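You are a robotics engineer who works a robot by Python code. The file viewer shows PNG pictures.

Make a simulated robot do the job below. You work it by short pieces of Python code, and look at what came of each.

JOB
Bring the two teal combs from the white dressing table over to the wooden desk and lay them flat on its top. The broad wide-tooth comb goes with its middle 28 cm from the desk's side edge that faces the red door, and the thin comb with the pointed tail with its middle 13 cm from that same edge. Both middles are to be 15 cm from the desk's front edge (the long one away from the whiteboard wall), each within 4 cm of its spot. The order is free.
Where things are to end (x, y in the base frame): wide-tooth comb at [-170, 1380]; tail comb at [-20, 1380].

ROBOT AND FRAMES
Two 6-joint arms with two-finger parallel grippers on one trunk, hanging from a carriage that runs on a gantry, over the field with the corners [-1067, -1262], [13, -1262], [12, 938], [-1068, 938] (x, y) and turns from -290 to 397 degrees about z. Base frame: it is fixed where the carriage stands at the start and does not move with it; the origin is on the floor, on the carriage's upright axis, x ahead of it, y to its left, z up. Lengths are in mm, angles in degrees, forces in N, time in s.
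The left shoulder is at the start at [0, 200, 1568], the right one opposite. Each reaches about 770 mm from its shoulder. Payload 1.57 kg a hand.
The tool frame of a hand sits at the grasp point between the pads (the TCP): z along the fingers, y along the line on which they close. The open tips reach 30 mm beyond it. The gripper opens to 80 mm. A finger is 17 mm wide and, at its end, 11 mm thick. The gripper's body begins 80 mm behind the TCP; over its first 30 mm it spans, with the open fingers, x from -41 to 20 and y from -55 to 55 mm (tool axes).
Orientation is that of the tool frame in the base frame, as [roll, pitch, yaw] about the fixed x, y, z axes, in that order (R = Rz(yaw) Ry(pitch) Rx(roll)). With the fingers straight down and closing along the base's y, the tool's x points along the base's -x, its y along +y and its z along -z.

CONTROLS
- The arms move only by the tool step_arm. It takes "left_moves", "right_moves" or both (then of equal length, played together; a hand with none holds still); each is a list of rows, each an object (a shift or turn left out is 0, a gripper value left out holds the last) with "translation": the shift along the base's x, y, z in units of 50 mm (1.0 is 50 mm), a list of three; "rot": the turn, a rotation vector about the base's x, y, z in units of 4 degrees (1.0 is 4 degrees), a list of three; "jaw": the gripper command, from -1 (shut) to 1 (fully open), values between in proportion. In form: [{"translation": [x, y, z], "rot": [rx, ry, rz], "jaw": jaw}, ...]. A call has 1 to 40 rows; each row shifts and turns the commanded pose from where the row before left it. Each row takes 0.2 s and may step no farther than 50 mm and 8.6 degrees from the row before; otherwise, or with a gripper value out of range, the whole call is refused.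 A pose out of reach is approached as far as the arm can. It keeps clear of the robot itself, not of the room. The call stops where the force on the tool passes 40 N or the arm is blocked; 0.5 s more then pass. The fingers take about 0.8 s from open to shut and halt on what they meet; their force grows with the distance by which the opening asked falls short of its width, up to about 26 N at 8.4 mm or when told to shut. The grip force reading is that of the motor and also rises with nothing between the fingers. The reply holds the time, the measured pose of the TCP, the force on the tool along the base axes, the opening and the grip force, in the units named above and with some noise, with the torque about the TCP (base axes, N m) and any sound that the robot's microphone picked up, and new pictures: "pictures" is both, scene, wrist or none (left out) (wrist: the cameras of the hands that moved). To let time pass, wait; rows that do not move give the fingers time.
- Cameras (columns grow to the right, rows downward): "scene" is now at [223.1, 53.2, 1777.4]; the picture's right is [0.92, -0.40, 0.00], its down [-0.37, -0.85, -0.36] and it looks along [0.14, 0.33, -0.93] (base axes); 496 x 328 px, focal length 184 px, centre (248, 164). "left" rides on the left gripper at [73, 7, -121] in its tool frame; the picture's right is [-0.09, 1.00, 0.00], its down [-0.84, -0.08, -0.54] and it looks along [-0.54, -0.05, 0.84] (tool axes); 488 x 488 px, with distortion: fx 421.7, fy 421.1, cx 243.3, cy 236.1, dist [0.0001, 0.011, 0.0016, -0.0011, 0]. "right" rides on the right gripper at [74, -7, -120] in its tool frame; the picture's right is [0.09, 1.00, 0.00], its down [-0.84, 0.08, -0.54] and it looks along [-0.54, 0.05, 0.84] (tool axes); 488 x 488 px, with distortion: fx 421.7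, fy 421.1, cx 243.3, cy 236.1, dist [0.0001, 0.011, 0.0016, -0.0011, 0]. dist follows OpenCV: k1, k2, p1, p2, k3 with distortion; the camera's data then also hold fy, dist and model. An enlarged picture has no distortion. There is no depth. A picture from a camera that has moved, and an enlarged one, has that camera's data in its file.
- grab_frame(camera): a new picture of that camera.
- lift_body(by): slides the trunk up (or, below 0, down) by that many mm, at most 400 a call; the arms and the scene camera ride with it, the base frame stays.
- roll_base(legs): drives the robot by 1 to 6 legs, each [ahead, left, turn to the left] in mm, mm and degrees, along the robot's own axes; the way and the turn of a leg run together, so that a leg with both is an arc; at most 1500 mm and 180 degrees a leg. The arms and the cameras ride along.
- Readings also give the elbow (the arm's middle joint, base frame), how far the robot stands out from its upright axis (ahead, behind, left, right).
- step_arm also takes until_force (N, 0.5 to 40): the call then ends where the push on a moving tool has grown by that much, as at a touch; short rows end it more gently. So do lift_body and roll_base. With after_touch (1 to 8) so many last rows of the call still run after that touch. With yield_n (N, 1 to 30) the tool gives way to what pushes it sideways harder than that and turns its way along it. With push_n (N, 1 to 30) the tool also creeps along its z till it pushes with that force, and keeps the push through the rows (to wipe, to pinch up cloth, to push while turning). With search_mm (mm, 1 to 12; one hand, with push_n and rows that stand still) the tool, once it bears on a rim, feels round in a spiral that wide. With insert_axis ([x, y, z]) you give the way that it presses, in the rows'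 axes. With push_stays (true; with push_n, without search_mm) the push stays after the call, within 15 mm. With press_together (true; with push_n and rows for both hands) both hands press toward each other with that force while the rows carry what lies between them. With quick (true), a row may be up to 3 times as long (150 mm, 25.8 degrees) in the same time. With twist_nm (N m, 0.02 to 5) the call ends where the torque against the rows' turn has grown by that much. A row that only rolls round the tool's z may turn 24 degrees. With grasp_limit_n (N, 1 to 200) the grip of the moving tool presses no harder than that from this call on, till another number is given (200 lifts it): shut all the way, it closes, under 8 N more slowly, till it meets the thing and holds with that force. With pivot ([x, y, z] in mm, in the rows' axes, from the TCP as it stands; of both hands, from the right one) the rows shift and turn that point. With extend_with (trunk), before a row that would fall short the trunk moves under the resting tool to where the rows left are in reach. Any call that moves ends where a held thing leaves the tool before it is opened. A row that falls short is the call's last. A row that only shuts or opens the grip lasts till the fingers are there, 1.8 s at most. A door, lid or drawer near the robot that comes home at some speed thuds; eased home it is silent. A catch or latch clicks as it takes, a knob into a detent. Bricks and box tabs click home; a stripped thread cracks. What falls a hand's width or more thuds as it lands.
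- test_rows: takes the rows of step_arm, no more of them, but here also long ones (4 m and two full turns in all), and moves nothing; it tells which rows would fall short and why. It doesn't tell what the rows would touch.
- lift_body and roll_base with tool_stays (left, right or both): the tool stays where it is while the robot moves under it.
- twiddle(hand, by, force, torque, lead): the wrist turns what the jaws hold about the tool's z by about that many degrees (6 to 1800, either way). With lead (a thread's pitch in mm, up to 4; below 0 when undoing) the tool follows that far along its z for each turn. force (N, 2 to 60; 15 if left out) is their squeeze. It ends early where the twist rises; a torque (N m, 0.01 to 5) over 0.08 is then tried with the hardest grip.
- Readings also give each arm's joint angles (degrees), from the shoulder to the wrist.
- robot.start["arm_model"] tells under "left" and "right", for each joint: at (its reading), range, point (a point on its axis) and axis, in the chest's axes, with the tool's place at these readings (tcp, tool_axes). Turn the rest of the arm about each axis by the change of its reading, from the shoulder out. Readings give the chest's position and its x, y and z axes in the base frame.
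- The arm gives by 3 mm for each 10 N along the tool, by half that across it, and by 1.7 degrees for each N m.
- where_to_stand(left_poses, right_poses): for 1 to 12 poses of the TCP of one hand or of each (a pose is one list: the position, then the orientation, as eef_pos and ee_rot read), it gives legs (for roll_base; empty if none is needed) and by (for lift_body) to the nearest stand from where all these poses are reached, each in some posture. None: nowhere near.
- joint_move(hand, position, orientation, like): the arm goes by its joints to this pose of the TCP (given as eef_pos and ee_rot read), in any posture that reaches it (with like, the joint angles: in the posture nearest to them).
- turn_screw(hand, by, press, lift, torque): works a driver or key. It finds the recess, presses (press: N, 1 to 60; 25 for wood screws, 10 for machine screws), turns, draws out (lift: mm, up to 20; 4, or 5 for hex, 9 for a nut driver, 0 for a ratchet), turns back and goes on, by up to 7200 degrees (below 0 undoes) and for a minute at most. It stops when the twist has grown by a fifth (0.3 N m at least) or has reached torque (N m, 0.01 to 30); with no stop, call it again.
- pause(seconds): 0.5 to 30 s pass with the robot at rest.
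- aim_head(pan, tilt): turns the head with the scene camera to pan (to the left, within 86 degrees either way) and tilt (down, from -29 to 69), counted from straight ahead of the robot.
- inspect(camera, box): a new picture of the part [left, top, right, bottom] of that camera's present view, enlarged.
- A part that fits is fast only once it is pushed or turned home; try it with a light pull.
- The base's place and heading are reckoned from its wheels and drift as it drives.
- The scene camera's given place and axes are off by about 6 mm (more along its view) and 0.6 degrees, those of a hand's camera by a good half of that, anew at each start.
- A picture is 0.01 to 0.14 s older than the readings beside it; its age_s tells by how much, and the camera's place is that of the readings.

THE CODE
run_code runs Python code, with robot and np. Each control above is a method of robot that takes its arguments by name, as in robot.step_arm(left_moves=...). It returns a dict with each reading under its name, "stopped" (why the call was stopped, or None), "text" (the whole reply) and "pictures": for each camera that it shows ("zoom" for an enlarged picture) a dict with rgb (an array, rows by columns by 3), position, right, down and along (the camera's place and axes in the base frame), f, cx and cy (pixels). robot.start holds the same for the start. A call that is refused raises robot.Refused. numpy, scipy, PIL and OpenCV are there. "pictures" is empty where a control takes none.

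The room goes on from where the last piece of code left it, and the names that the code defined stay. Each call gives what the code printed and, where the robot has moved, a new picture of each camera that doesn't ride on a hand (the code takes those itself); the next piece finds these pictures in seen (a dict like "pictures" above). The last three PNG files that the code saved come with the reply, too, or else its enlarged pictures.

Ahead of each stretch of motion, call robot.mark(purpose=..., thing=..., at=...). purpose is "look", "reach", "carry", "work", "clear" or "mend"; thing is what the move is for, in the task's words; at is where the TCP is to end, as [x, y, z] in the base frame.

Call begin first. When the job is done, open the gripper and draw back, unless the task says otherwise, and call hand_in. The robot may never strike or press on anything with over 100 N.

Request:
begin()

```text
The code runs in /workdir/runs/start0.
time: 0.0
left_eef_pos: [228.2, 198.6, 944.3]
left_ee_rot: [-180.0, 28.7, 180.0]
left_contact_force: [0.0, -0.2, -0.2]
left_torque: [0.01, 0.0, -0.05]
left_width: 80.0
left_grasp_force: 0.0
left_joint angles: [0.0, -20.9, 0.0, 85.5, 0.0, -35.9, 0.0]
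left_elbow: [-79.3, 199.9, 1275.3]
right_eef_pos: [271.2, 45.8, 944.4]
right_ee_rot: [-180.0, 0.0, 180.0]
right_contact_force: [0.8, 0.0, -0.3]
right_torque: [-0.01, -0.02, -0.04]
right_width: 79.7
right_grasp_force: 0.2
right_joint angles: [-42.3, 32.9, 0.0, 22.1, 0.0, -55.0, 42.3]
right_elbow: [142.3, -71.4, 1332.4]
trunk travel left (down, up): [-567.0, 69.0]
robot x, y, heading: [-1.0, 0.8, 0.1]
stands out: [322.0, 136.0, 263.0, 289.0]
chest position: [-0.2, -0.4, 1567.7]
chest axes: [[1.0, 0.0, 0.0], [0.0, 1.0, 0.0], [0.0, 0.0, 1.0]]
head pan, tilt: [66.5, 68.8]
at 0 s; pictures: scene
```

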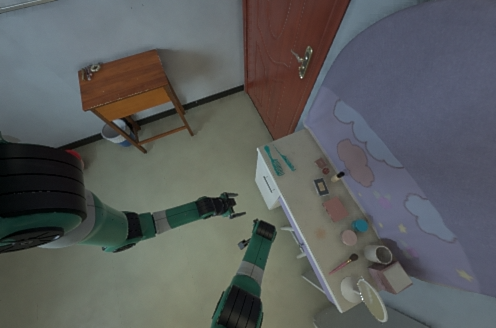

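```python
from PIL import Image
import json
print(robot.start.keys())
s=robot.start['pictures']['scene']
print({k:v for k,v in s.items() if k!='rgb'})
print(robot.start['arm_model'])
def save(p,name,scale=1):
    im=Image.fromarray(np.asarray(p['rgb']).astype(np.uint8))
    if scale!=1: im=im.resize((int(im.width*scale),int(im.height*scale)),Image.LANCZOS)
    im.save(name)
save(s,'s0.png',3)
z1=robot.inspect(camera='scene',box=[245,125,335,205])['pictures']['zoom']
z2=robot.inspect(camera='scene',box=[60,30,210,160])['pictures']['zoom']
save(z1,'z1.png');save(z2,'z2.png')
for z in (z1,z2): print(z['rgb'].shape,{k:v for k,v in z.items() if k!='rgb'})
```

```text
dict_keys(['stopped', 'text', 'time', 'left_eef_pos', 'left_ee_rot', 'left_contact_force', 'left_torque', 'left_width', 'left_grasp_force', 'left_joint angles', 'left_elbow', 'right_eef_pos', 'right_ee_rot', 'right_contact_force', 'right_torque', 'right_width', 'right_grasp_force', 'right_joint angles', 'right_elbow', 'trunk travel left (down, up)', 'robot x, y, heading', 'stands out', 'chest position', 'chest axes', 'head pan, tilt', 'pictures', 'arm_model'])
{'position': array([ 223.1,   53.2, 1777.4]), 'right': array([ 0.9169, -0.3992,  0.    ]), 'down': array([-0.3721, -0.8545, -0.3624]), 'along': array([ 0.1447,  0.3322, -0.932 ]), 'f': 183.6, 'cx': 248.0, 'cy': 164.0, 'age_s': 0.068}
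{'left': {'at': [-0.01, -20.89, 0.0, 85.48, 0.04, -35.91, -0.03], 'range': [[-107.0, 107.0], [-66.0, 124.0], [0.0, 0.0], [2.0, 147.0], [-164.0, 164.0], [-55.0, 115.0], [-172.0, 172.0]], 'point': [[0.0, 199.6, 95.2], [0.0, 199.6, 0.0], [-32.4, 199.6, -84.9], [-76.8, 199.6, -294.9], [-23.2, 199.6, -357.4], [121.2, 199.5, -425.9], [154.8, 199.5, -487.4]], 'axis': [[0.0, 0.0, 1.0], [-0.0002, -1.0, 0.0], [0.0, 0.0, 0.0], [-0.0002, -1.0, 0.0], [-0.9033, 0.0002, 0.429], [0.0001, -1.0, 0.0007], [-0.48, 0.0005, 0.8773]], 'slides': [False, False, False, False, False, False, False], 'tcp': [229.2, 199.4, -623.3], 'tool_axes': [[-0.8773, 0.0001, -0.48], [0.0004, 1.0, -0.0004], [0.48, -0.0005, -0.8773]]}, 'right': {'at': [-42.34, 32.95, 0.0, 22.06, -0.01, -55.0, 42.34], 'range': [[-107.0, 107.0], [-66.0, 124.0], [0.0, 0.0], [2.0, 147.0], [-164.0, 164.0], [-55.0, 115.0], [-172.0, 172.0]], 'point': [[0.0, -199.6, 95.2], [0.0, -199.6, 0.0], [36.5, -166.3, -76.2], [142.5, -69.7, -236.0], [173.9, -41.1, -306.5], [270.7, 47.1, -398.2], [270.7, 47.1, -468.2]], 'axis': [[0.0, 0.0, -1.0], [0.6735, -0.7392, 0.0], [0.0, 0.0, 0.0], [0.6735, -0.7392, 0.0], [0.6056, 0.5518, -0.5734], [0.6736, -0.7391, 0.0002], [0.0002, 0.0, -1.0]], 'slides': [False, False, False, False, False, False, False], 'tcp': [270.8, 47.1, -623.2], 'tool_axes': [[-1.0, -0.0001, -0.0002], [-0.0001, 1.0, 0.0], [0.0002, 0.0, -1.0]]}}
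(328, 496, 3) {'position': array([ 223.1,   53.2, 1777.4]), 'right': array([ 0.9169, -0.3992,  0.    ]), 'down': array([-0.3721, -0.8545, -0.3624]), 'along': array([ 0.1447,  0.3322, -0.932 ]), 'f': 752.8, 'cx': 75.8, 'cy': 159.9, 'age_s': 0.068}
(328, 496, 3) {'position': array([ 223.1,   53.2, 1777.4]), 'right': array([ 0.9169, -0.3992,  0.    ]), 'down': array([-0.3721, -0.8545, -0.3624]), 'along': array([ 0.1447,  0.3322, -0.932 ]), 'f': 463.3, 'cx': 533.1, 'cy': 338.1, 'age_s': 0.068}
at 0 s; pictures: s0.png, z1.png, z2.png
```

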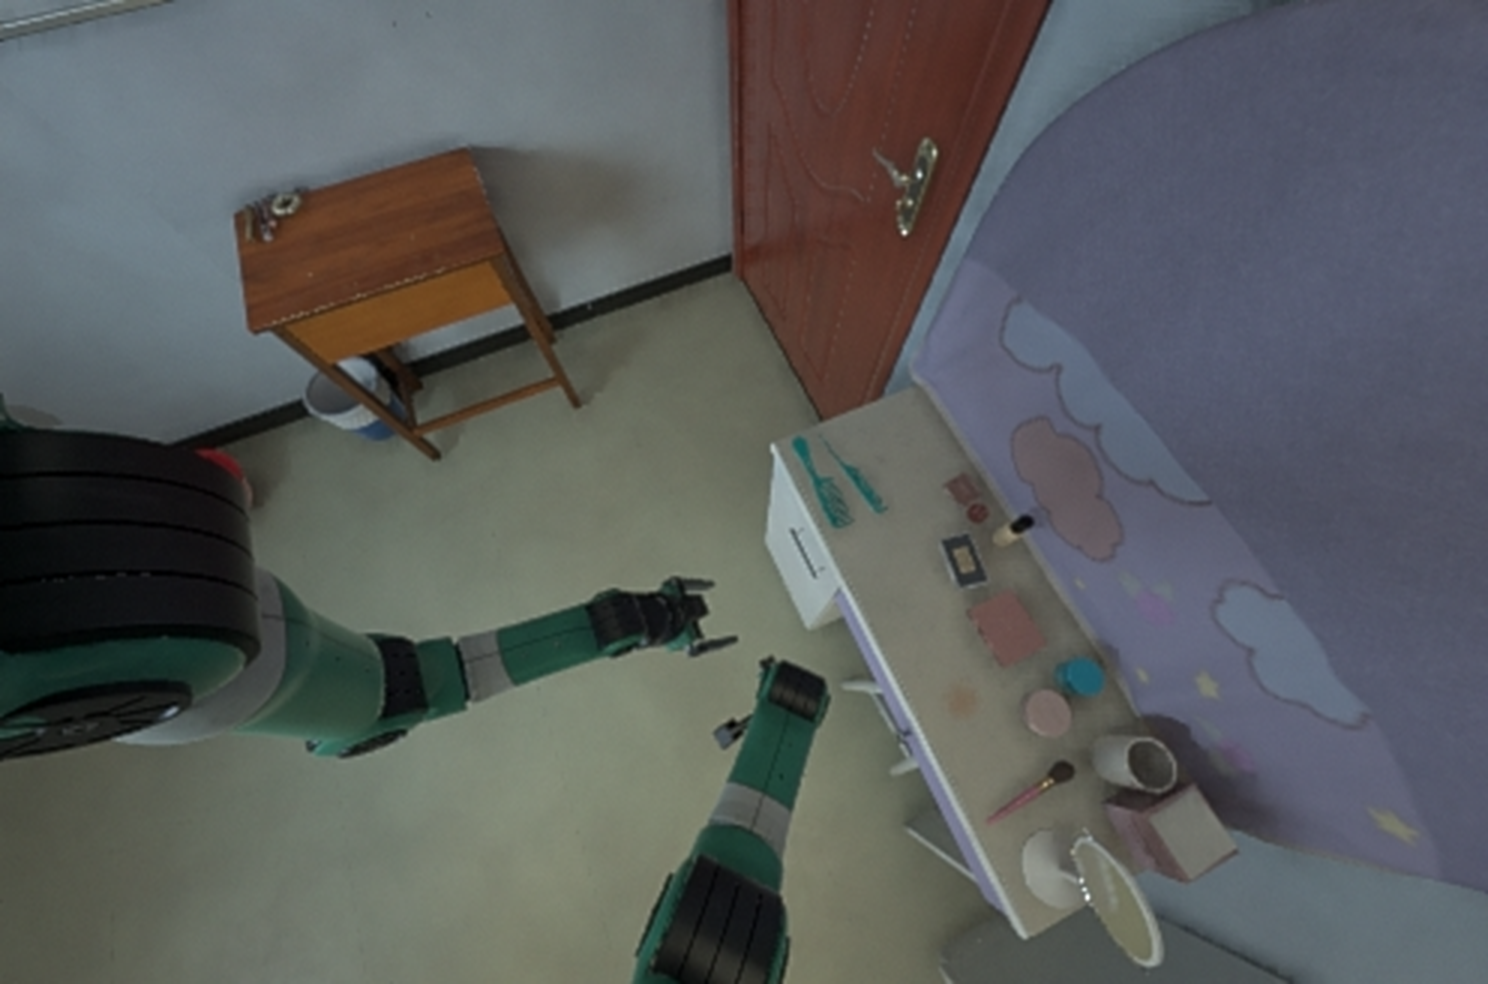

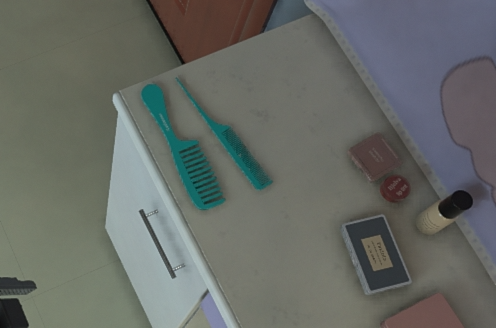

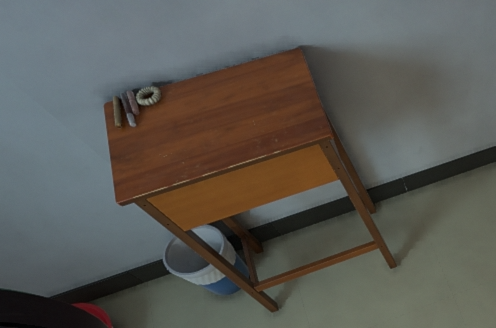

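```python
def ray(p,u,v):
    if p.get('dist') is not None:
        import cv2
        K=np.array([[p['f'],0,p['cx']],[0,p.get('fy',p['f']),p['cy']],[0,0,1]])
        a=cv2.undistortPoints(np.array([[[u,v]]],float),K,np.array(p['dist'],float))[0,0]
        x,y=a
    else:
        x=(u-p['cx'])/p['f']; y=(v-p['cy'])/p.get('fy',p['f'])
    d=np.array(p['along'])+x*np.array(p['right'])+y*np.array(p['down'])
    return np.array(p['position'],float),d/np.linalg.norm(d)
def onz(p,u,v,z):
    o,d=ray(p,u,v); return o+d*(z-o[2])/d[2]
def proj(p,X):
    d=np.array(X,float)-p['position']; w=d@p['along']
    return np.array([p['cx']+p['f']*(d@p['right'])/w,p['cy']+p.get('fy',p['f'])*(d@p['down'])/w])
def tri(rs):
    A=np.zeros((3,3));b=np.zeros(3)
    for o,d in rs:
        M=np.eye(3)-np.outer(d,d);A+=M;b+=M@o
    X=np.linalg.solve(A,b)
    return X,[np.linalg.norm(np.cross(X-o,d)) for o,d in rs]
np.set_printoptions(precision=1,suppress=True)
print('desk feet',onz(z2,274,311,0),onz(z2,394,267,0),onz(z2,373,212,0))
for z in (700,750,800):
    print(z,[onz(z2,u,v,z) for u,v in [(117,202),(333,133),(301,46),(104,103)]])
for z in (700,750,800):
    print(z,[onz(z1,u,v,z) for u,v in [(116,94),(149,84),(212,207),(178,78),(265,187)]])
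za=robot.inspect(camera='scene',box=[252,135,307,185])['pictures']['zoom']
save(za,'za.png',2)
zb=robot.inspect(camera='scene',box=[240,120,400,328])['pictures']['zoom']
save(zb,'zb.png',3)
l0=robot.grab_frame(camera='left')['pictures']['left'];r0=robot.grab_frame(camera='right')['pictures']['right']
Image.fromarray(np.hstack([l0['rgb'],r0['rgb']])).save('w.png')
print({k:v for k,v in l0.items() if k!='rgb'});print({k:v for k,v in r0.items() if k!='rgb'})
```

```text
desk feet [-452.7 1234.7    0. ] [  74.1 1236.     0. ] [  71.9 1552.     0. ]
700 [array([-520.1, 1282.3,  700. ]), array([ 102.2, 1286.1,  700. ]), array([ 100.5, 1693.3,  700. ]), array([-519.6, 1688.6,  700. ])]
750 [array([-485.6, 1225.2,  750. ]), array([ 107.8, 1228.8,  750. ]), array([ 106.2, 1617.2,  750. ]), array([-485.1, 1612.7,  750. ])]
800 [array([-451.1, 1168.2,  800. ]), array([ 113.4, 1171.6,  800. ]), array([ 111.9, 1541.1,  800. ]), array([-450.7, 1536.8,  800. ])]
700 [array([493.8, 514.8, 700. ]), array([549.6, 509.9, 700. ]), array([547.3, 286.3, 700. ]), array([596.9, 501. , 700. ]), array([635.5, 282.5, 700. ])]
750 [array([481.3, 493.3, 750. ]), array([534.5, 488.7, 750. ]), array([532.3, 275.4, 750. ]), array([579.5, 480.2, 750. ]), array([616.4, 271.8, 750. ])]
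800 [array([468.7, 471.9, 800. ]), array([519.3, 467.5, 800. ]), array([517.2, 264.6, 800. ]), array([562.2, 459.4, 800. ]), array([597.2, 261.2, 800. ])]
{'position': array([ 105.2,  207.8, 1014.4]), 'right': array([0.1, 1. , 0. ]), 'down': array([ 0.5, -0.1,  0.9]), 'along': array([ 0.9, -0. , -0.5]), 'f': 421.7, 'cx': 243.3, 'cy': 236.1, 'fy': 421.1, 'dist': array([ 0.,  0.,  0., -0.,  0.]), 'model': 'radial', 'age_s': 0.069}
{'position': array([ 198. ,   38.9, 1066. ]), 'right': array([-0.1,  1. ,  0. ]), 'down': array([0.8, 0.1, 0.5]), 'along': array([ 0.5,  0.1, -0.8]), 'f': 421.7, 'cx': 243.3, 'cy': 236.1, 'fy': 421.1, 'dist': array([ 0.,  0.,  0., -0.,  0.]), 'model': 'radial', 'age_s': 0.087}
at 0 s; pictures: za.png, zb.png, w.png
```

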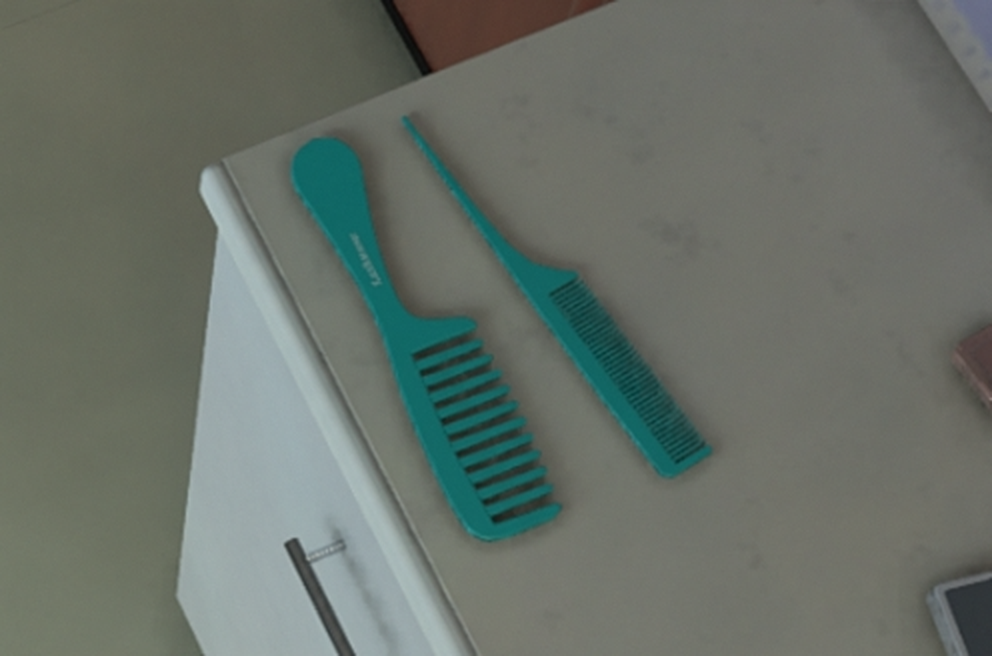

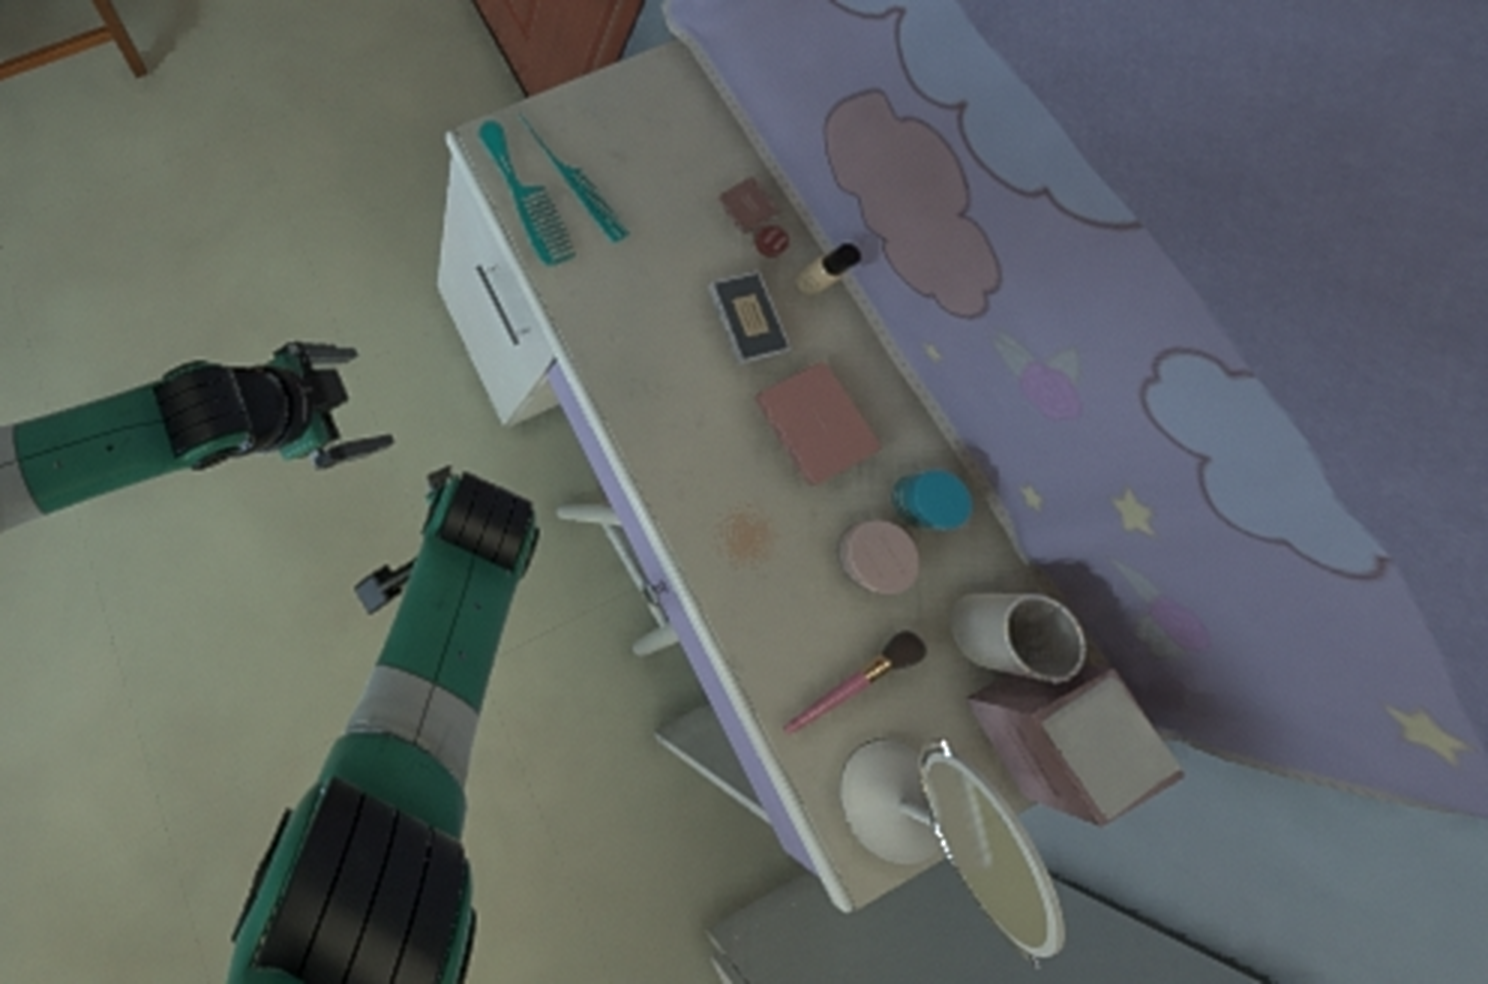

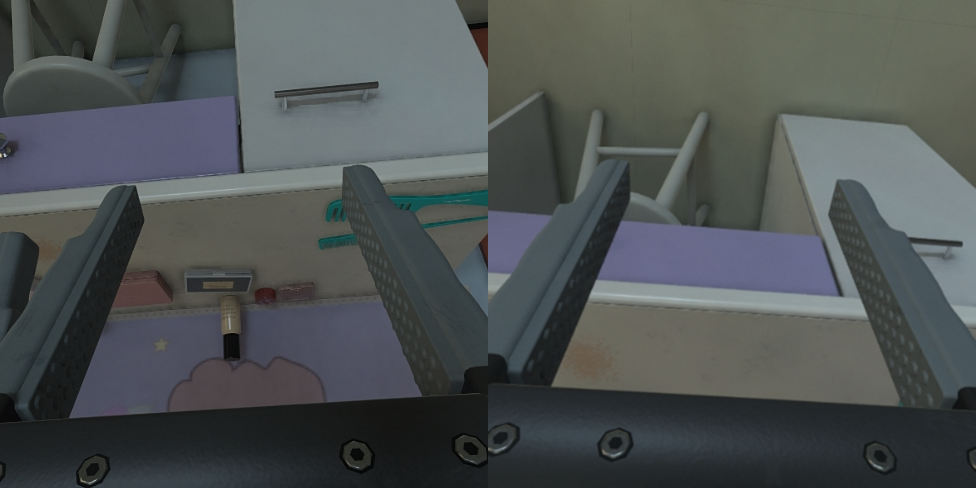

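```python
lz=robot.inspect(camera='left',box=[290,170,390,270])['pictures']['zoom']
save(lz,'lz.png',2)
lz2=robot.inspect(camera='left',box=[170,230,330,390])['pictures']['zoom']
save(lz2,'lz2.png',2)
zc=robot.inspect(camera='scene',box=[300,150,355,205])['pictures']['zoom']
save(zc,'zc.png',2)
print(lz['rgb'].shape)
```

```text
(488, 488, 3)
at 0 s; pictures: lz.png, lz2.png, zc.png
```

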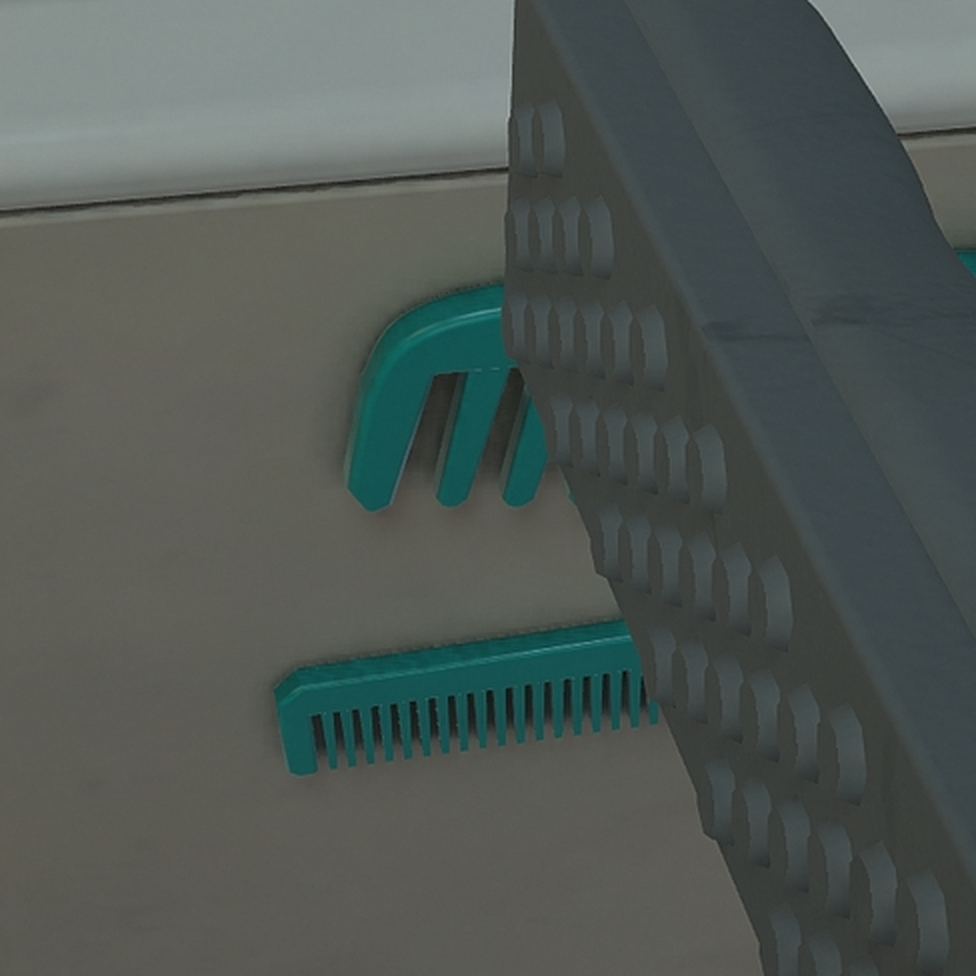

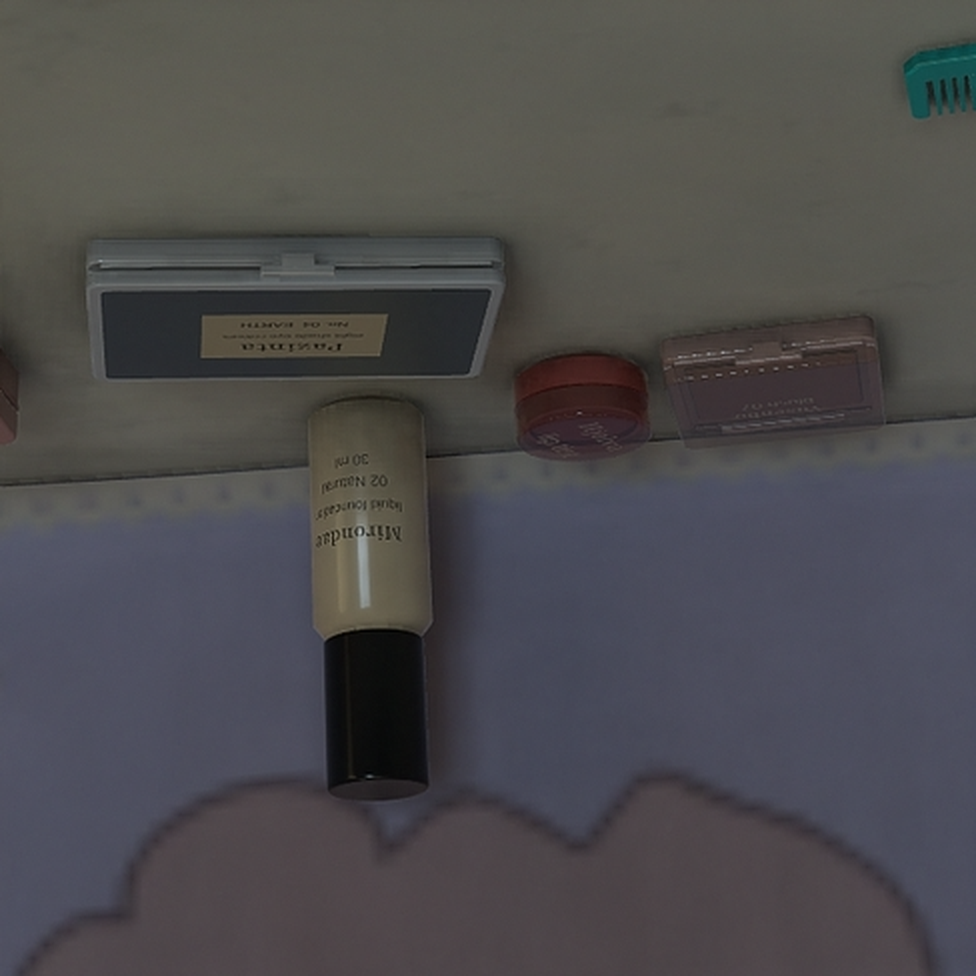

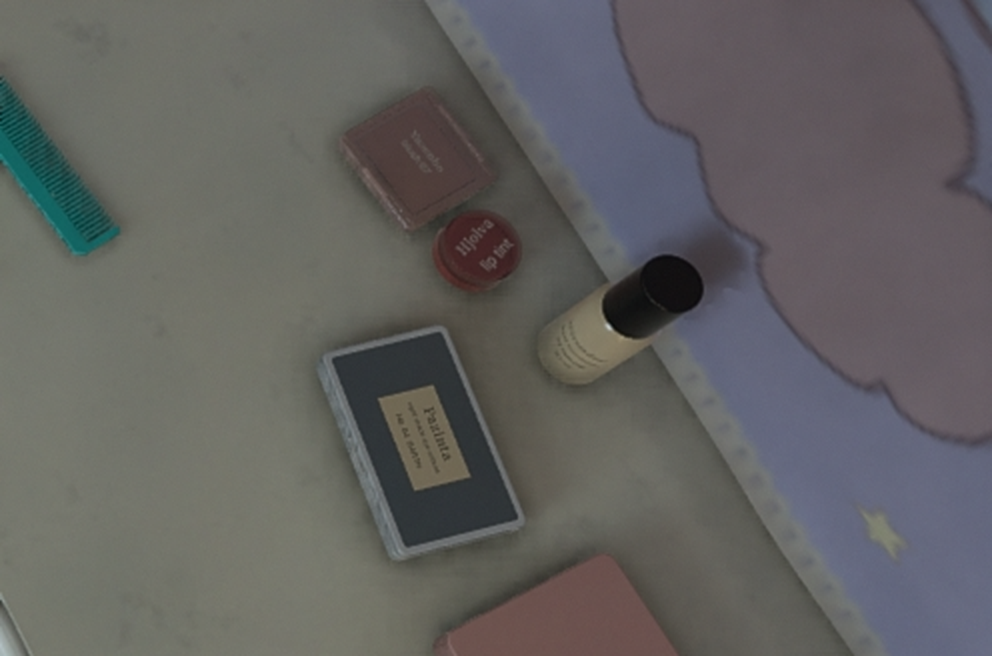

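```python
def r2(p,u,v,s=2): return ray(p,u/s,v/s)
print(tri([r2(lz,374,510),r2(za,561,508)]))
print(tri([r2(lz,434,374),r2(za,494,523)]))
print(tri([r2(lz,300,774),r2(za,710,449)]))
print(tri([r2(lz,312,716),r2(za,675,462)]))
print(tri([r2(lz2,387,314),r2(zc,378,397)]))
Z=762
wide=[(322,138),(292,175),(360,165),(345,255),(380,245),(370,315),(400,303),(392,365),(476,324),(440,475),(530,440),(484,541),(561,508)]
tail=[(406,117),(500,255),(514,251),(535,305),(578,274),(667,477),(711,452)]
print([onz(za,u/2,v/2,Z)[:2] for u,v in wide])
print([onz(za,u/2,v/2,Z)[:2] for u,v in tail])
```

```text
(array([551.5, 280.8, 760. ]), [np.float64(5.3783478104195215), np.float64(5.378347810419525)])
(array([521. , 285.7, 759.8]), [np.float64(4.594439245650149), np.float64(4.5944392456500545)])
(array([626.1, 278.5, 759.1]), [np.float64(4.778065420709745), np.float64(4.778065420709903)])
(array([608.8, 279. , 759. ]), [np.float64(4.480754572909426), np.float64(4.480754572909578)])
(array([695.7, 152.1, 767.9]), [np.float64(4.116972340252667), np.float64(4.116972340252665)])
[array([532.8, 482.4]), array([511.6, 470.6]), array([543.1, 462.6]), array([516.5, 423.8]), array([533.6, 421.9]), array([513.9, 392.1]), array([529.1, 392. ]), array([512.3, 366. ]), array([556.3, 368.8]), array([508.6, 310.2]), array([553. , 308.9]), array([512.6, 274.9]), array([550.8, 274.9])]
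[array([574. , 476.6]), array([582.1, 395.2]), array([589. , 394.4]), array([585.4, 366.4]), array([610.7, 372.3]), array([600.9, 269. ]), array([624.6, 271.5])]
at 0 s; pictures: none, as the robot has not moved
```

```python
from scipy.spatial.transform import Rotation as Rot
from scipy.optimize import least_squares
AM=robot.start['arm_model']
def fk(h,q):
    m=AM[h];R=np.eye(3);t=np.zeros(3);pts=[]
    for i in range(7):
        a=np.array(m['axis'][i]);p=np.array(m['point'][i])
        pts.append(R@p+t)
        if np.linalg.norm(a)<.5: continue
        Ri=Rot.from_rotvec(a/np.linalg.norm(a)*np.radians(q[i]-m['at'][i])).as_matrix()
        t=t+R@(p-Ri@p);R=R@Ri
    return R@np.array(m['tcp'])+t,R@np.array(m['tool_axes']).T,pts
def Rz(a): return Rot.from_euler('z',a,degrees=True).as_matrix()
def toolR(az,lean):
    # fingers lean toward azimuth az by lean; closing axis level
    return Rot.from_euler('xyz',[180,lean,180+az],degrees=True).as_matrix()
def rpy(R): return Rot.from_matrix(R).as_euler('xyz',degrees=True)
def ik(h,P,R,base,cz,flip=False):
    B=Rz(base[2]);p=B.T@(np.array(P)-[base[0],base[1],cz]);Rl=B.T@R
    sg=1 if h=='left' else -1
    w=p-225*Rl[:,2]-[0,sg*199.6,0]
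    psi=np.degrees(np.arctan2(w[1],w[0]));r=np.hypot(w[0],w[1]);D=np.linalg.norm(w)
    a,b=304.7,237.4
    if D>a+b: return None
    el=np.degrees(np.arccos((D*D-a*a-b*b)/(2*a*b)))
    up=np.degrees(np.arctan2(r,-w[2]))-np.degrees(np.arctan2(b*np.sin(np.radians(el)),a+b*np.cos(np.radians(el))))
    j2=up-6.3;j4=el+14.4
    F=toolR(psi,j2+j4);M=F.T@Rl
    e=Rot.from_matrix(M).as_euler('ZYZ',degrees=True)
    if flip: e=np.array([(e[0]+360)%360-180,-e[1],(e[2]+360)%360-180])
    return np.array([sg*psi,j2,0,j4,-sg*e[0],-e[1],-sg*e[2]]),D
for h in ('left','right'):
    q,D=ik(h,[400,100,900],toolR(20,25),[0,0,0],1400);print(q,D,fk(h,q)[0],rpy(fk(h,q)[1]),rpy(toolR(20,25)))
a=robot.inspect(camera='left',box=[70,165,170,265])['pictures']['zoom'];b=robot.inspect(camera='left',box=[320,150,420,250])['pictures']['zoom']
Image.fromarray(np.hstack([a['rgb'],b['rgb']])).save('f.png')
c=robot.inspect(camera='scene',box=[205,185,260,225])['pictures']['zoom'];save(c,'f2.png',2)
fa,fb=a,b
```

```text
[-23.   12.9   0.   83.2 -17.2 -77.8  44. ] 449.02198273639203 [ 400.    99.9 -500. ] [-180.   25. -160.] [-180.   25. -160.]
[-40.7  29.3   0.   57.1  -9.6 -63.1  23.3] 505.46499808008053 [ 400.1  100.1 -500. ] [-180.   25. -160.] [-180.   25. -160.]
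at 0 s; pictures: f.png, f2.png
```

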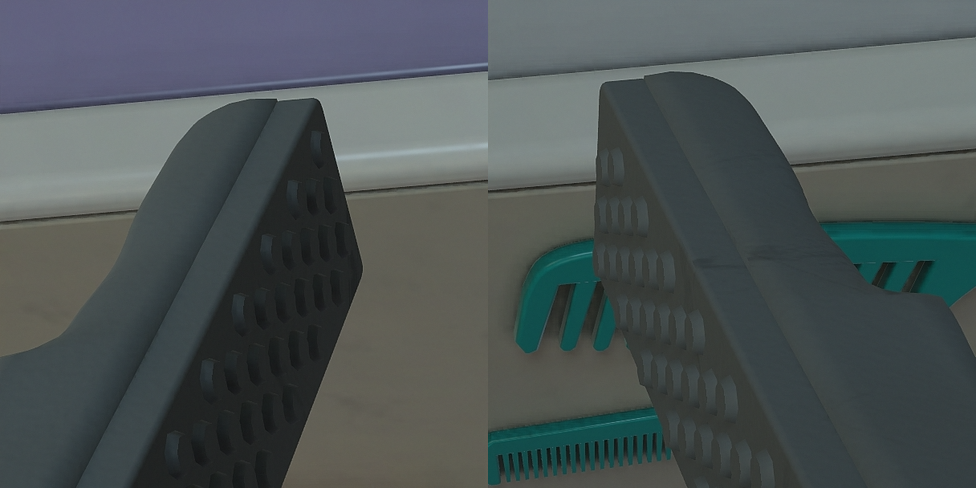

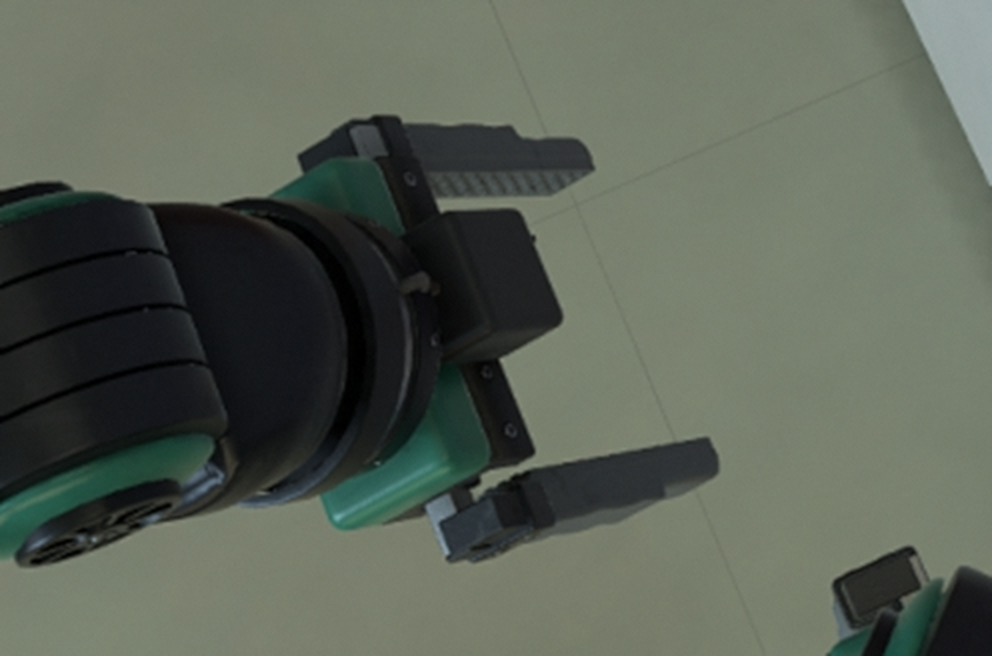

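```python
RNG=np.array(AM['left']['range'])
def ok(r,m=1.0,Dm=540.5):
    if r is None: return False
    q,D=r
    i=[0,1,3,4,5,6]
    return D<=Dm and np.all(q[i]>=RNG[i,0]+m) and np.all(q[i]<=RNG[i,1]-m)
def tcp_for(C,R): return np.array(C,float)-R@np.array([8.5,0,30])
def czr(h,P,R,base,flip=False):
    v=[c for c in range(1100,1640,3) if ok(ik(h,P,R,base,c,flip))]
    return (min(v),max(v)) if v else None
def best(h,C,az,lean,heads,ys,xs=(10,),flip=False):
    R=toolR(az,lean);P=tcp_for(C,R);out=[]
    for hd in heads:
        b=None
        for x in xs:
          for y in ys:
            r=czr(h,P,R,[x,y,hd],flip)
            if r and (b is None or r[1]-r[0]>b[1][1]-b[1][0]): b=((x,y,hd),r,ik(h,P,R,[x,y,hd],r[1],flip)[0])
        if b: print('   ',b)
for lean in (0,15,25):
    print('left wide az86',lean);best('left',[521,395,755],86,lean,(-30,-50,-70),range(-200,400,50))
    print('left wide az-94',lean);best('left',[521,395,755],-94,lean,(-30,-50,-70),range(200,700,50))
    print('right tail az99',lean);best('right',[602,345,755],99,lean,(75,90),range(0,400,50))
    print('right tail az-81',lean);best('right',[602,345,755],-81,lean,(60,75,90),range(350,800,50))
```

```text
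left wide az86 0
    ((10, 350, -70), (1439, 1442), array([ 67.4,  26.4,   0. ,  24. ,   0. , -50.4,  88.6]))
left wide az-94 0
    ((10, 300, -70), (1439, 1442), array([ 73.2,  25.7,   0. ,  25.5,   0. , -51.1, -97.2]))
right tail az99 0
right tail az-81 0
left wide az86 15
    ((10, 50, -50), (1379, 1379), array([ 74.2,  35.3,   0. ,  24.5, -16.5, -53.6,  70.9]))
    ((10, 150, -70), (1415, 1421), array([ 90.4,  27.5,   0. ,  26.8, -18.1, -49.4,  76.8]))
left wide az-94 15
    ((10, 400, -70), (1433, 1433), array([  67.3,   27. ,    0. ,   23.8,   19. ,  -52.6, -103.1]))
right tail az99 15
right tail az-81 15
left wide az86 25
    ((10, 0, -50), (1361, 1364), array([ 75.4,  35. ,   0. ,  25.4, -28.3, -51. ,  76.8]))
    ((10, 0, -70), (1352, 1364), array([105.6,  35.5,   0. ,  24.3, -26.7, -46.4,  66.7]))
left wide az-94 25
    ((10, 600, -70), (1376, 1379), array([ 42.3,  32.3,   0. ,  26.2,  29.5, -51.8, -83.4]))
right tail az99 25
right tail az-81 25
    ((10, 650, 75), (1337, 1337), array([ 96.9,  39.2,   0. ,  24.6, -26.8, -53.5,  73.3]))
    ((10, 550, 90), (1361, 1361), array([105.7,  35.3,   0. ,  25.7, -28.5, -53.5,  81. ]))
at 0 s; pictures: none, as the robot has not moved
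```

```python
for lean in (20,30):
    print('FLIP left wide az86',lean);best('left',[521,395,755],86,lean,(0,-20,-45),range(-100,700,50),flip=True)
    print('FLIP left wide az-94',lean);best('left',[521,395,755],-94,lean,(0,-20,-45),range(-100,700,50),flip=True)
    print('FLIP right tail az99',lean);best('right',[602,345,755],99,lean,(30,45,60,90),range(0,800,50),flip=True)
    print('FLIP right tail az-81',lean);best('right',[602,345,755],-81,lean,(30,45,60,90),range(0,800,50),flip=True)
for lean in (35,45):
    print('left wide az86',lean);best('left',[521,395,755],86,lean,(-30,-50,-70),range(-400,400,50))
    print('left wide az-94',lean);best('left',[521,395,755],-94,lean,(-50,-70,-90),range(200,940,50))
    print('right tail az99',lean);best('right',[602,345,755],99,lean,(75,90),range(-300,400,50))
    print('right tail az-81',lean);best('right',[602,345,755],-81,lean,(60,75,90),range(350,940,50))
for h,C,az in (('left',[521,395,755],86),('right',[602,345,755],99)):
  for lean in (0,20):
    R=toolR(az,lean);P=tcp_for(C,R)
    ps=[list(P+[0,0,dz])+list(rpy(R)) for dz in (0,60)]
    print(h,lean,robot.where_to_stand(**{h+'_poses':ps})['text'])
```

```text
FLIP left wide az86 20
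    ((10, 100, 0), (1100, 1187), array([  1.9,  58.8,   0. ,  24.4, 159.9,  81.6, -93.2]))
    ((10, 50, -20), (1115, 1304), array([ 30.2,  44.3,   0. ,  25.4, 158.7,  66.1, -96.1]))
    ((10, 0, -45), (1127, 1355), array([  70.6,   37.3,    0. ,   25.7,  158.6,   54.7, -108.4]))
FLIP left wide az-94 20
    ((10, 250, 0), (1100, 1154), array([   2.7,   62.7,    0. ,   23.9, -160.1,   89.1,   82.5]))
    ((10, 400, -20), (1100, 1277), array([   5.8,   48.4,    0. ,   23.8, -159. ,   69.9,   93.3]))
    ((10, 550, -45), (1103, 1319), array([  15. ,   42.5,    0. ,   25. , -159.2,   60.1,  106.8]))
FLIP right tail az99 20
    ((10, 450, 30), (1100, 1190), array([  31.2,   58.5,    0. ,   24.2, -160.3,   86.6,   78. ]))
    ((10, 300, 45), (1100, 1253), array([  31.9,   50.9,    0. ,   24.8, -159.3,   75.2,   88.9]))
    ((10, 200, 60), (1100, 1277), array([  38.9,   48.6,    0. ,   23.5, -159. ,   69. ,   95. ]))
    ((10, 100, 90), (1121, 1313), array([  67.6,   43.1,    0. ,   25.5, -158.5,   65.3,   94.9]))
FLIP right tail az-81 20
    ((10, 600, 30), (1100, 1244), array([ 30.5,  51.5,   0. ,  25.9, 159.5,  74.9, -94.5]))
    ((10, 650, 45), (1100, 1301), array([  56. ,   45.1,    0. ,   24.4,  159.1,   64. , -101.7]))
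    ((10, 650, 60), (1112, 1328), array([  77.3,   40.7,    0. ,   26.3,  159.2,   59.5, -106.9]))
    ((10, 500, 90), (1151, 1373), array([101.4,  34.9,   0. ,  25.3, 157. ,  55.1, -98. ]))
FLIP left wide az86 30
    ((10, 50, 0), (1100, 1175), array([  2.9,  57.8,   0. ,  25.3, 149.8,  80.5, -92.5]))
    ((10, 50, -20), (1100, 1298), array([ 24.9,  42.7,   0. ,  25.5, 147.5,  66.9, -86.3]))
    ((10, 0, -45), (1100, 1358), array([ 65.3,  34.7,   0. ,  24.9, 144.7,  52. , -94. ]))
FLIP left wide az-94 30
    ((10, 300, 0), (1100, 1127), array([   1.7,   63.4,    0. ,   24.6, -150.2,   91.2,   84.1]))
    ((10, 350, -20), (1106, 1274), array([  17.1,   45.1,    0. ,   27. , -148.9,   75.1,   79.9]))
    ((10, 500, -45), (1109, 1343), array([  26.5,   36.2,    0. ,   26.4, -145.7,   59.3,   87.4]))
FLIP right tail az99 30
    ((10, 400, 30), (1100, 1154), array([  30.1,   60.2,    0. ,   25.1, -150.4,   90.5,   79.8]))
    ((10, 350, 45), (1103, 1247), array([  42.9,   50.2,    0. ,   23.3, -149.6,   79.1,   75.8]))
    ((10, 250, 60), (1106, 1286), array([  50.1,   44.3,    0. ,   25.5, -148.3,   72.2,   80.3]))
    ((10, 100, 90), (1100, 1307), array([  72.9,   42.3,    0. ,   23.8, -147.1,   65.5,   84.3]))
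FLIP right tail az-81 30
    ((10, 600, 30), (1100, 1238), array([ 25.6,  51.1,   0. ,  23.7, 148.9,  74.6, -86.2]))
    ((10, 600, 45), (1100, 1304), array([ 44.4,  42.4,   0. ,  24.5, 147.2,  66. , -85. ]))
    ((10, 600, 60), (1109, 1340), array([ 65.2,  37. ,   0. ,  25.5, 145.7,  59.4, -87.2]))
    ((10, 550, 90), (1103, 1361), array([103. ,  35. ,   0. ,  23.3, 144. ,  52.1, -91. ]))
left wide az86 35
    ((10, -100, -50), (1304, 1313), array([ 83.2,  39.8,   0. ,  24.3, -38. , -47.9,  74.8]))
    ((10, 0, -70), (1343, 1364), array([100.9,  30.6,   0. ,  27.9, -41.8, -44.9,  81.9]))
left wide az-94 35
    ((10, 650, -70), (1349, 1352), array([ 41. ,  34.3,   0. ,  24. ,  42.4, -50.5, -90.5]))
    ((10, 750, -90), (1337, 1346), array([ 56.1,  35.5,   0. ,  23.4,  41.9, -48.1, -85.9]))
right tail az99 35
right tail az-81 35
    ((10, 800, 60), (1262, 1262), array([ 88.7,  46. ,   0. ,  25.4, -34.4, -53.5,  68.8]))
    ((10, 750, 75), (1283, 1289), array([104.8,  42.8,   0. ,  24.7, -35.8, -49.8,  70.6]))
left wide az86 45
    ((10, -200, -30), (1208, 1208), array([ 61.9,  50.1,   0. ,  23.7, -45.5, -53.4,  75.6]))
    ((10, -200, -50), (1214, 1235), array([ 90.2,  46.4,   0. ,  24.4, -45.1, -45.7,  71. ]))
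    ((10, -50, -70), (1298, 1331), array([103.1,  31.4,   0. ,  27.9, -55.3, -43.3,  89.5]))
left wide az-94 45
    ((10, 750, -70), (1274, 1283), array([ 33.4,  40. ,   0. ,  24.7,  51.4, -49.6, -86.9]))
    ((10, 800, -90), (1295, 1307), array([ 54.5,  36.9,   0. ,  24. ,  54. , -48.2, -91.6]))
right tail az99 45
right tail az-81 45
    ((10, 800, 60), (1256, 1265), array([ 85. ,  42.7,   0. ,  24. , -49.9, -50. ,  83.7]))
    ((10, 750, 75), (1274, 1289), array([101. ,  39.7,   0. ,  23.5, -52.3, -47.1,  86.7]))
    ((10, 600, 90), (1331, 1331), array([102.8,  33.6,   0. ,  23.5, -55.5, -52.8, 101.9]))
left 0 legs: None
by: None
left 20 legs: [[0.0, 0.0, -60.0]]
by: -400.0
right 0 legs: None
by: None
right 20 legs: None
by: None
at 0 s; pictures: scene
```

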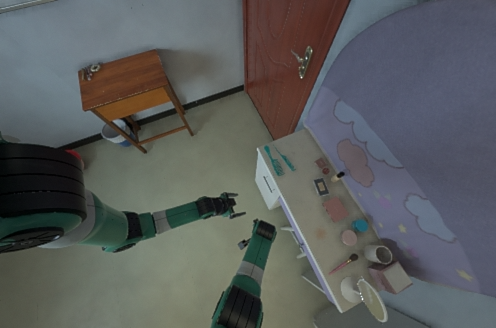

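```python
print('door foot',onz(s,245,91,0),onz(s,274,140,0),'table back corner',onz(z1,313,14,755))
CZ=1300
def path(h,q0,q1,base,cz):
    B=Rz(base[2]);o=np.array([base[0],base[1],cz]);Ps=[];Rs=[]
    for t in np.linspace(0,1,11):
        p,R,pts=fk(h,np.array(q0)*(1-t)+np.array(q1)*t);Ps.append(B@p+o);Rs.append(B@R)
    Ps=np.array(Ps);d=Ps[-1]-Ps[0];d/=np.linalg.norm(d)
    dev=max(np.linalg.norm(np.cross(p-Ps[0],d)) for p in Ps)
    rot=sum(np.degrees(Rot.from_matrix(Rs[i+1]@Rs[i].T).magnitude()) for i in range(10))
    return Ps,Rs,dev,rot
S1=[8,430,-30];S2=[8,600,55];S3=[-50,930,95]
for az,le in ((-94,23),(86,-23)):
    R=toolR(az,le);P=np.array([521,395,755])-R@[8.5*np.sign(le),0,30]
    print(ik('left',P,R,S1,CZ,True));q,D=ik('left',P+[0,0,50],R,S1,CZ,True);print(q,D)
    Ps,Rs,dev,rot=path('left',robot.start['left_joint angles'],q,S1,1568);print(dev,rot)
print(Ps)
for az,le in ((-81,23),(99,-23)):
    R=toolR(az,le);P=np.array([602,345,755])-R@[8.5*np.sign(le),0,30]
    print(ik('right',P,R,S2,CZ,True));q,D=ik('right',P+[0,0,70],R,S2,CZ,True);print(q,D)
    Ps,Rs,dev,rot=path('right',robot.start['right_joint angles'],q,S2,CZ);print(dev,rot)
print(Ps)
for al in (35,40,45):
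  for h,C in (('left',[-170,1380,750]),('right',[0,1398,750])):
    R=toolR(al,23);P=tcp_for(C,R)
    print(al,h,ik(h,P,R,S3,CZ,True),ik(h,P+[0,0,90],R,S3,CZ,True))
```

```text
door foot [ 849.5 1583.7    0. ] [872.4 831.5   0. ] table back corner [823.1 494.6 755. ]
(array([  14.5,   39.1,    0. ,   35.9, -156.2,   71.8,   94.6]), np.float64(532.7335305011715))
[  14.5   34.6    0.    57.  -157.5   87.1  101.2] 505.5788857759941
110.85025912655367 154.78877658680017
(array([  14.5,   39.1,    0. ,   35.9, -156.2,   71.8,  -85.4]), np.float64(532.7335305011715))
[  14.5   34.6    0.    57.  -157.5   87.1  -78.8] 505.5788857759941
110.90173761972898 250.67990565557534
[[ 306.3  488.2  944.8]
 [ 394.2  474.8  986. ]
 [ 461.3  447.8 1041.3]
 [ 504.1  409.3 1097.4]
 [ 524.2  365.2 1142. ]
 [ 527.4  323.5 1167. ]
 [ 521.8  293.6 1169.9]
 [ 515.   283.5 1154.8]
 [ 512.3  298.2 1131. ]
 [ 515.1  338.2 1110.2]
 [ 521.4  398.9 1103.8]]
(array([  61.8,   32.9,    0. ,   47.9,  157.1,   75.3, -101. ]), np.float64(519.4898049629871))
[  61.8   30.3    0.    69.6  157.9   93.1 -108.4] 481.4526464478482
439.51541154578547 240.097990736342
(array([ 61.8,  32.9,   0. ,  47.9, 157.1,  75.3,  79. ]), np.float64(519.4898049629871))
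[ 61.8  30.3   0.   69.6 157.9  93.1  71.6] 481.4526464478482
439.43355784449795 316.0467718719877
[[ 125.   848.6  676.6]
 [ 156.7  941.3  707.2]
 [ 247.2 1016.3  766. ]
 [ 383.7 1038.3  836.8]
 [ 533.6  989.1  901.1]
 [ 659.3  875.2  943.5]
 [ 733.6  724.5  956.4]
 [ 749.   573.9  941.7]
 [ 717.3  454.5  910. ]
 [ 661.2  380.7  876.6]
 [ 601.5  348.9  856. ]]
35 left (array([  -5.5,   32. ,    0. ,   48.3, -159.9,   67.7,  119.9]), np.float64(518.9712405878091)) (array([  -5.5,   29.6,    0. ,   74.5, -161.5,   90.3,  127.9]), np.float64(470.4042303777734))
35 right None (array([-24.4,  39.8,   0. ,  55.7, 157.1,  92.9, -97.3]), np.float64(507.75758254685394))
40 left (array([  -6.2,   30. ,    0. ,   51.8, -161.4,   67.3,  126.2]), np.float64(513.9648995680202)) (array([  -6.2,   28.3,    0. ,   76.9, -162.9,   89.5,  133.4]), np.float64(464.8751546254334))
40 right None (array([ -24.2,   37.6,    0. ,   59.9,  157.4,   92.7, -102.8]), np.float64(500.63922854416))
45 left (array([  -7. ,   28.4,    0. ,   54.7, -163.1,   66.8,  132.5]), np.float64(509.4045022724345)) (array([  -7. ,   27.1,    0. ,   78.9, -164.5,   88.8,  139. ]), np.float64(459.82816174684467))
45 right (array([-24. ,  44.1,   0. ,  24.2, 155.3,  63.9, -95.9]), np.float64(540.146233418704)) (array([ -24. ,   35.6,    0. ,   63.6,  157.9,   92.4, -108.3]), np.float64(493.6668359090659))
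at 0 s; pictures: none, as the robot has not moved
```

```python
CZ=1260;S1=[6,420,-23];S2=[6,450,48];S3=[-50,930,95]
R=toolR(-94,23);P=tcp_for([521,395,755],R);print(ik('left',P,R,S1,CZ,True),ik('left',P+[0,0,100],R,S1,CZ,True))
R=toolR(-81,23);P=tcp_for([602,345,755],R);print(ik('right',P,R,S2,CZ,True),ik('right',P+[0,0,100],R,S2,CZ,True))
for al in (35,40):
  for h,C in (('left',[-170,1380,750]),('right',[0,1398,750])):
    R=toolR(al,23);P=tcp_for(C,R)
    print(al,h,ik(h,P,R,S3,CZ,True),ik(h,P+[0,0,90],R,S3,CZ,True))
R=toolR(40,23)
print(robot.where_to_stand(left_poses=[list(tcp_for([-170,1380,750],R))+list(rpy(R))],right_poses=[list(tcp_for([-20,1380,750],R))+list(rpy(R))])['text'])
```

```text
(array([   8.2,   43.1,    0. ,   38.2, -156.9,   77.8,   96.5]), np.float64(530.6614542461232)) (array([   8.2,   41.2,    0. ,   66.4, -156.9,  102. ,  106.8]), np.float64(488.0692261012945))
(array([ 32.6,  39.5,   0. ,  45.4, 157.1,  87.7, -82.1]), np.float64(522.718283463676)) (array([ 32.6,  39. ,   0. ,  70.5, 155.5, 110.4, -92.1]), np.float64(479.42089473834807))
35 left (array([  -5.5,   29.6,    0. ,   62.4, -161.1,   78.8,  124. ]), np.float64(495.95881354710514)) (array([  -5.5,   31.1,    0. ,   81.7, -161.2,   98.4,  130.6]), np.float64(452.90632158881135))
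35 right (array([-24.4,  42.9,   0. ,  37.3, 156.6,  78.8, -91.3]), np.float64(531.5193010715341)) (array([ -24.4,   40.2,    0. ,   64.7,  156.6,  101.5, -101. ]), np.float64(491.59104834366923))
40 left (array([  -6.2,   28.1,    0. ,   65.1, -162.5,   78.1,  129.8]), np.float64(490.71775407638097)) (array([  -6.2,   29.9,    0. ,   83.9, -162.7,   97.8,  136. ]), np.float64(447.1609392219127))
40 right (array([-24.2,  39.7,   0. ,  43.7, 157. ,  79.7, -97.4]), np.float64(524.7233956429221)) (array([ -24.2,   38.3,    0. ,   68.3,  157. ,  101.1, -106.4]), np.float64(484.23510130420556))
legs: None
by: None
at 0 s; pictures: scene
```

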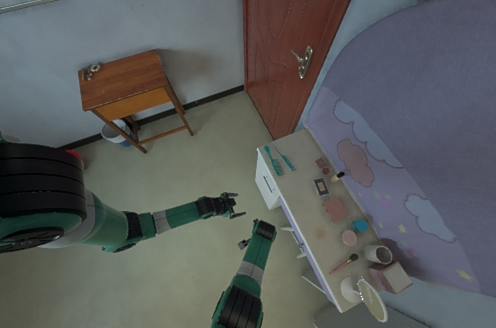

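```python
for h,C,az in (('left',[521,395,755],-94),('right',[602,345,755],-81),('left',[300,900,755],0),('right',[521,395,755],-94)):
    R=toolR(az,23);P=tcp_for(C,R)
    print(h,C,robot.where_to_stand(**{h+'_poses':[list(P)+list(rpy(R))]})['text'])
```

```text
left [521, 395, 755] legs: [[0.0, 300.0, 0.0], [0.0, 0.0, -30.0]]
by: -400.0
right [602, 345, 755] legs: [[0.0, 375.0, 0.0], [0.0, 0.0, 90.0]]
by: -400.0
left [300, 900, 755] legs: [[0.0, 600.0, 0.0], [0.0, 0.0, -30.0]]
by: -200.0
right [521, 395, 755] legs: [[9.0, 449.8, 0.0], [0.0, 0.0, 90.0]]
by: -300.0
at 0 s; pictures: scene
```

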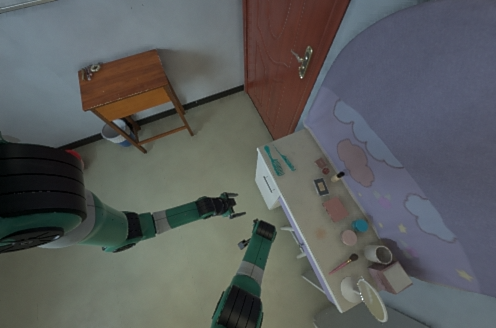

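```python
def leg(frm,to):
    d=Rz(-frm[2])[:2,:2]@(np.array(to[:2],float)-np.array(frm[:2],float));dt=to[2]-frm[2];th=np.radians(dt)
    if abs(th)<1e-4: return [float(d[0]),float(d[1]),0.0]
    V=np.array([[np.sin(th),-(1-np.cos(th))],[1-np.cos(th),np.sin(th)]])/th
    v=np.linalg.solve(V,d);return [float(v[0]),float(v[1]),float(dt)]
RL=toolR(-94,23);PL=tcp_for([521,395,755],RL)
robot.mark(purpose='reach',thing='wide-tooth comb',at=[float(x) for x in PL])
lg=leg(robot.start['robot x, y, heading'],S1);print(lg)
r=robot.roll_base(legs=[lg]);print(r['text'])
```

```text
[-76.87544527830072, 415.0521557080155, -23.1]
time: 2.8
left_eef_pos: [297.7, 521.4, 944.9]
left_ee_rot: [-180.0, 28.8, 156.9]
left_contact_force: [0.2, 0.2, 0.2]
left_torque: [0.0, 0.01, -0.02]
left_width: 80.0
left_grasp_force: 0.1
left_joint angles: [0.0, -20.9, 0.0, 85.5, 0.0, -35.9, 0.0]
left_elbow: [16.7, 641.8, 1273.3]
right_eef_pos: [276.3, 364.5, 944.8]
right_ee_rot: [180.0, 0.1, 157.0]
right_contact_force: [-0.7, 0.3, -1.1]
right_torque: [0.01, -0.01, -0.07]
right_width: 79.7
right_grasp_force: 0.0
right_joint angles: [-42.3, 33.0, 0.0, 22.1, 0.0, -55.0, 42.3]
right_elbow: [111.1, 307.8, 1329.8]
trunk travel left (down, up): [-567.0, 69.0]
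robot x, y, heading: [8.9, 426.0, -22.9]
stands out: [322.0, 136.0, 263.0, 289.0]
chest position: [10.0, 427.5, 1568.0]
chest axes: [[0.9205, -0.3907, 0.0], [0.3907, 0.9205, 0.0], [0.0, 0.0, 1.0]]
head pan, tilt: [66.5, 68.8]
at 3 s; pictures: scene
```

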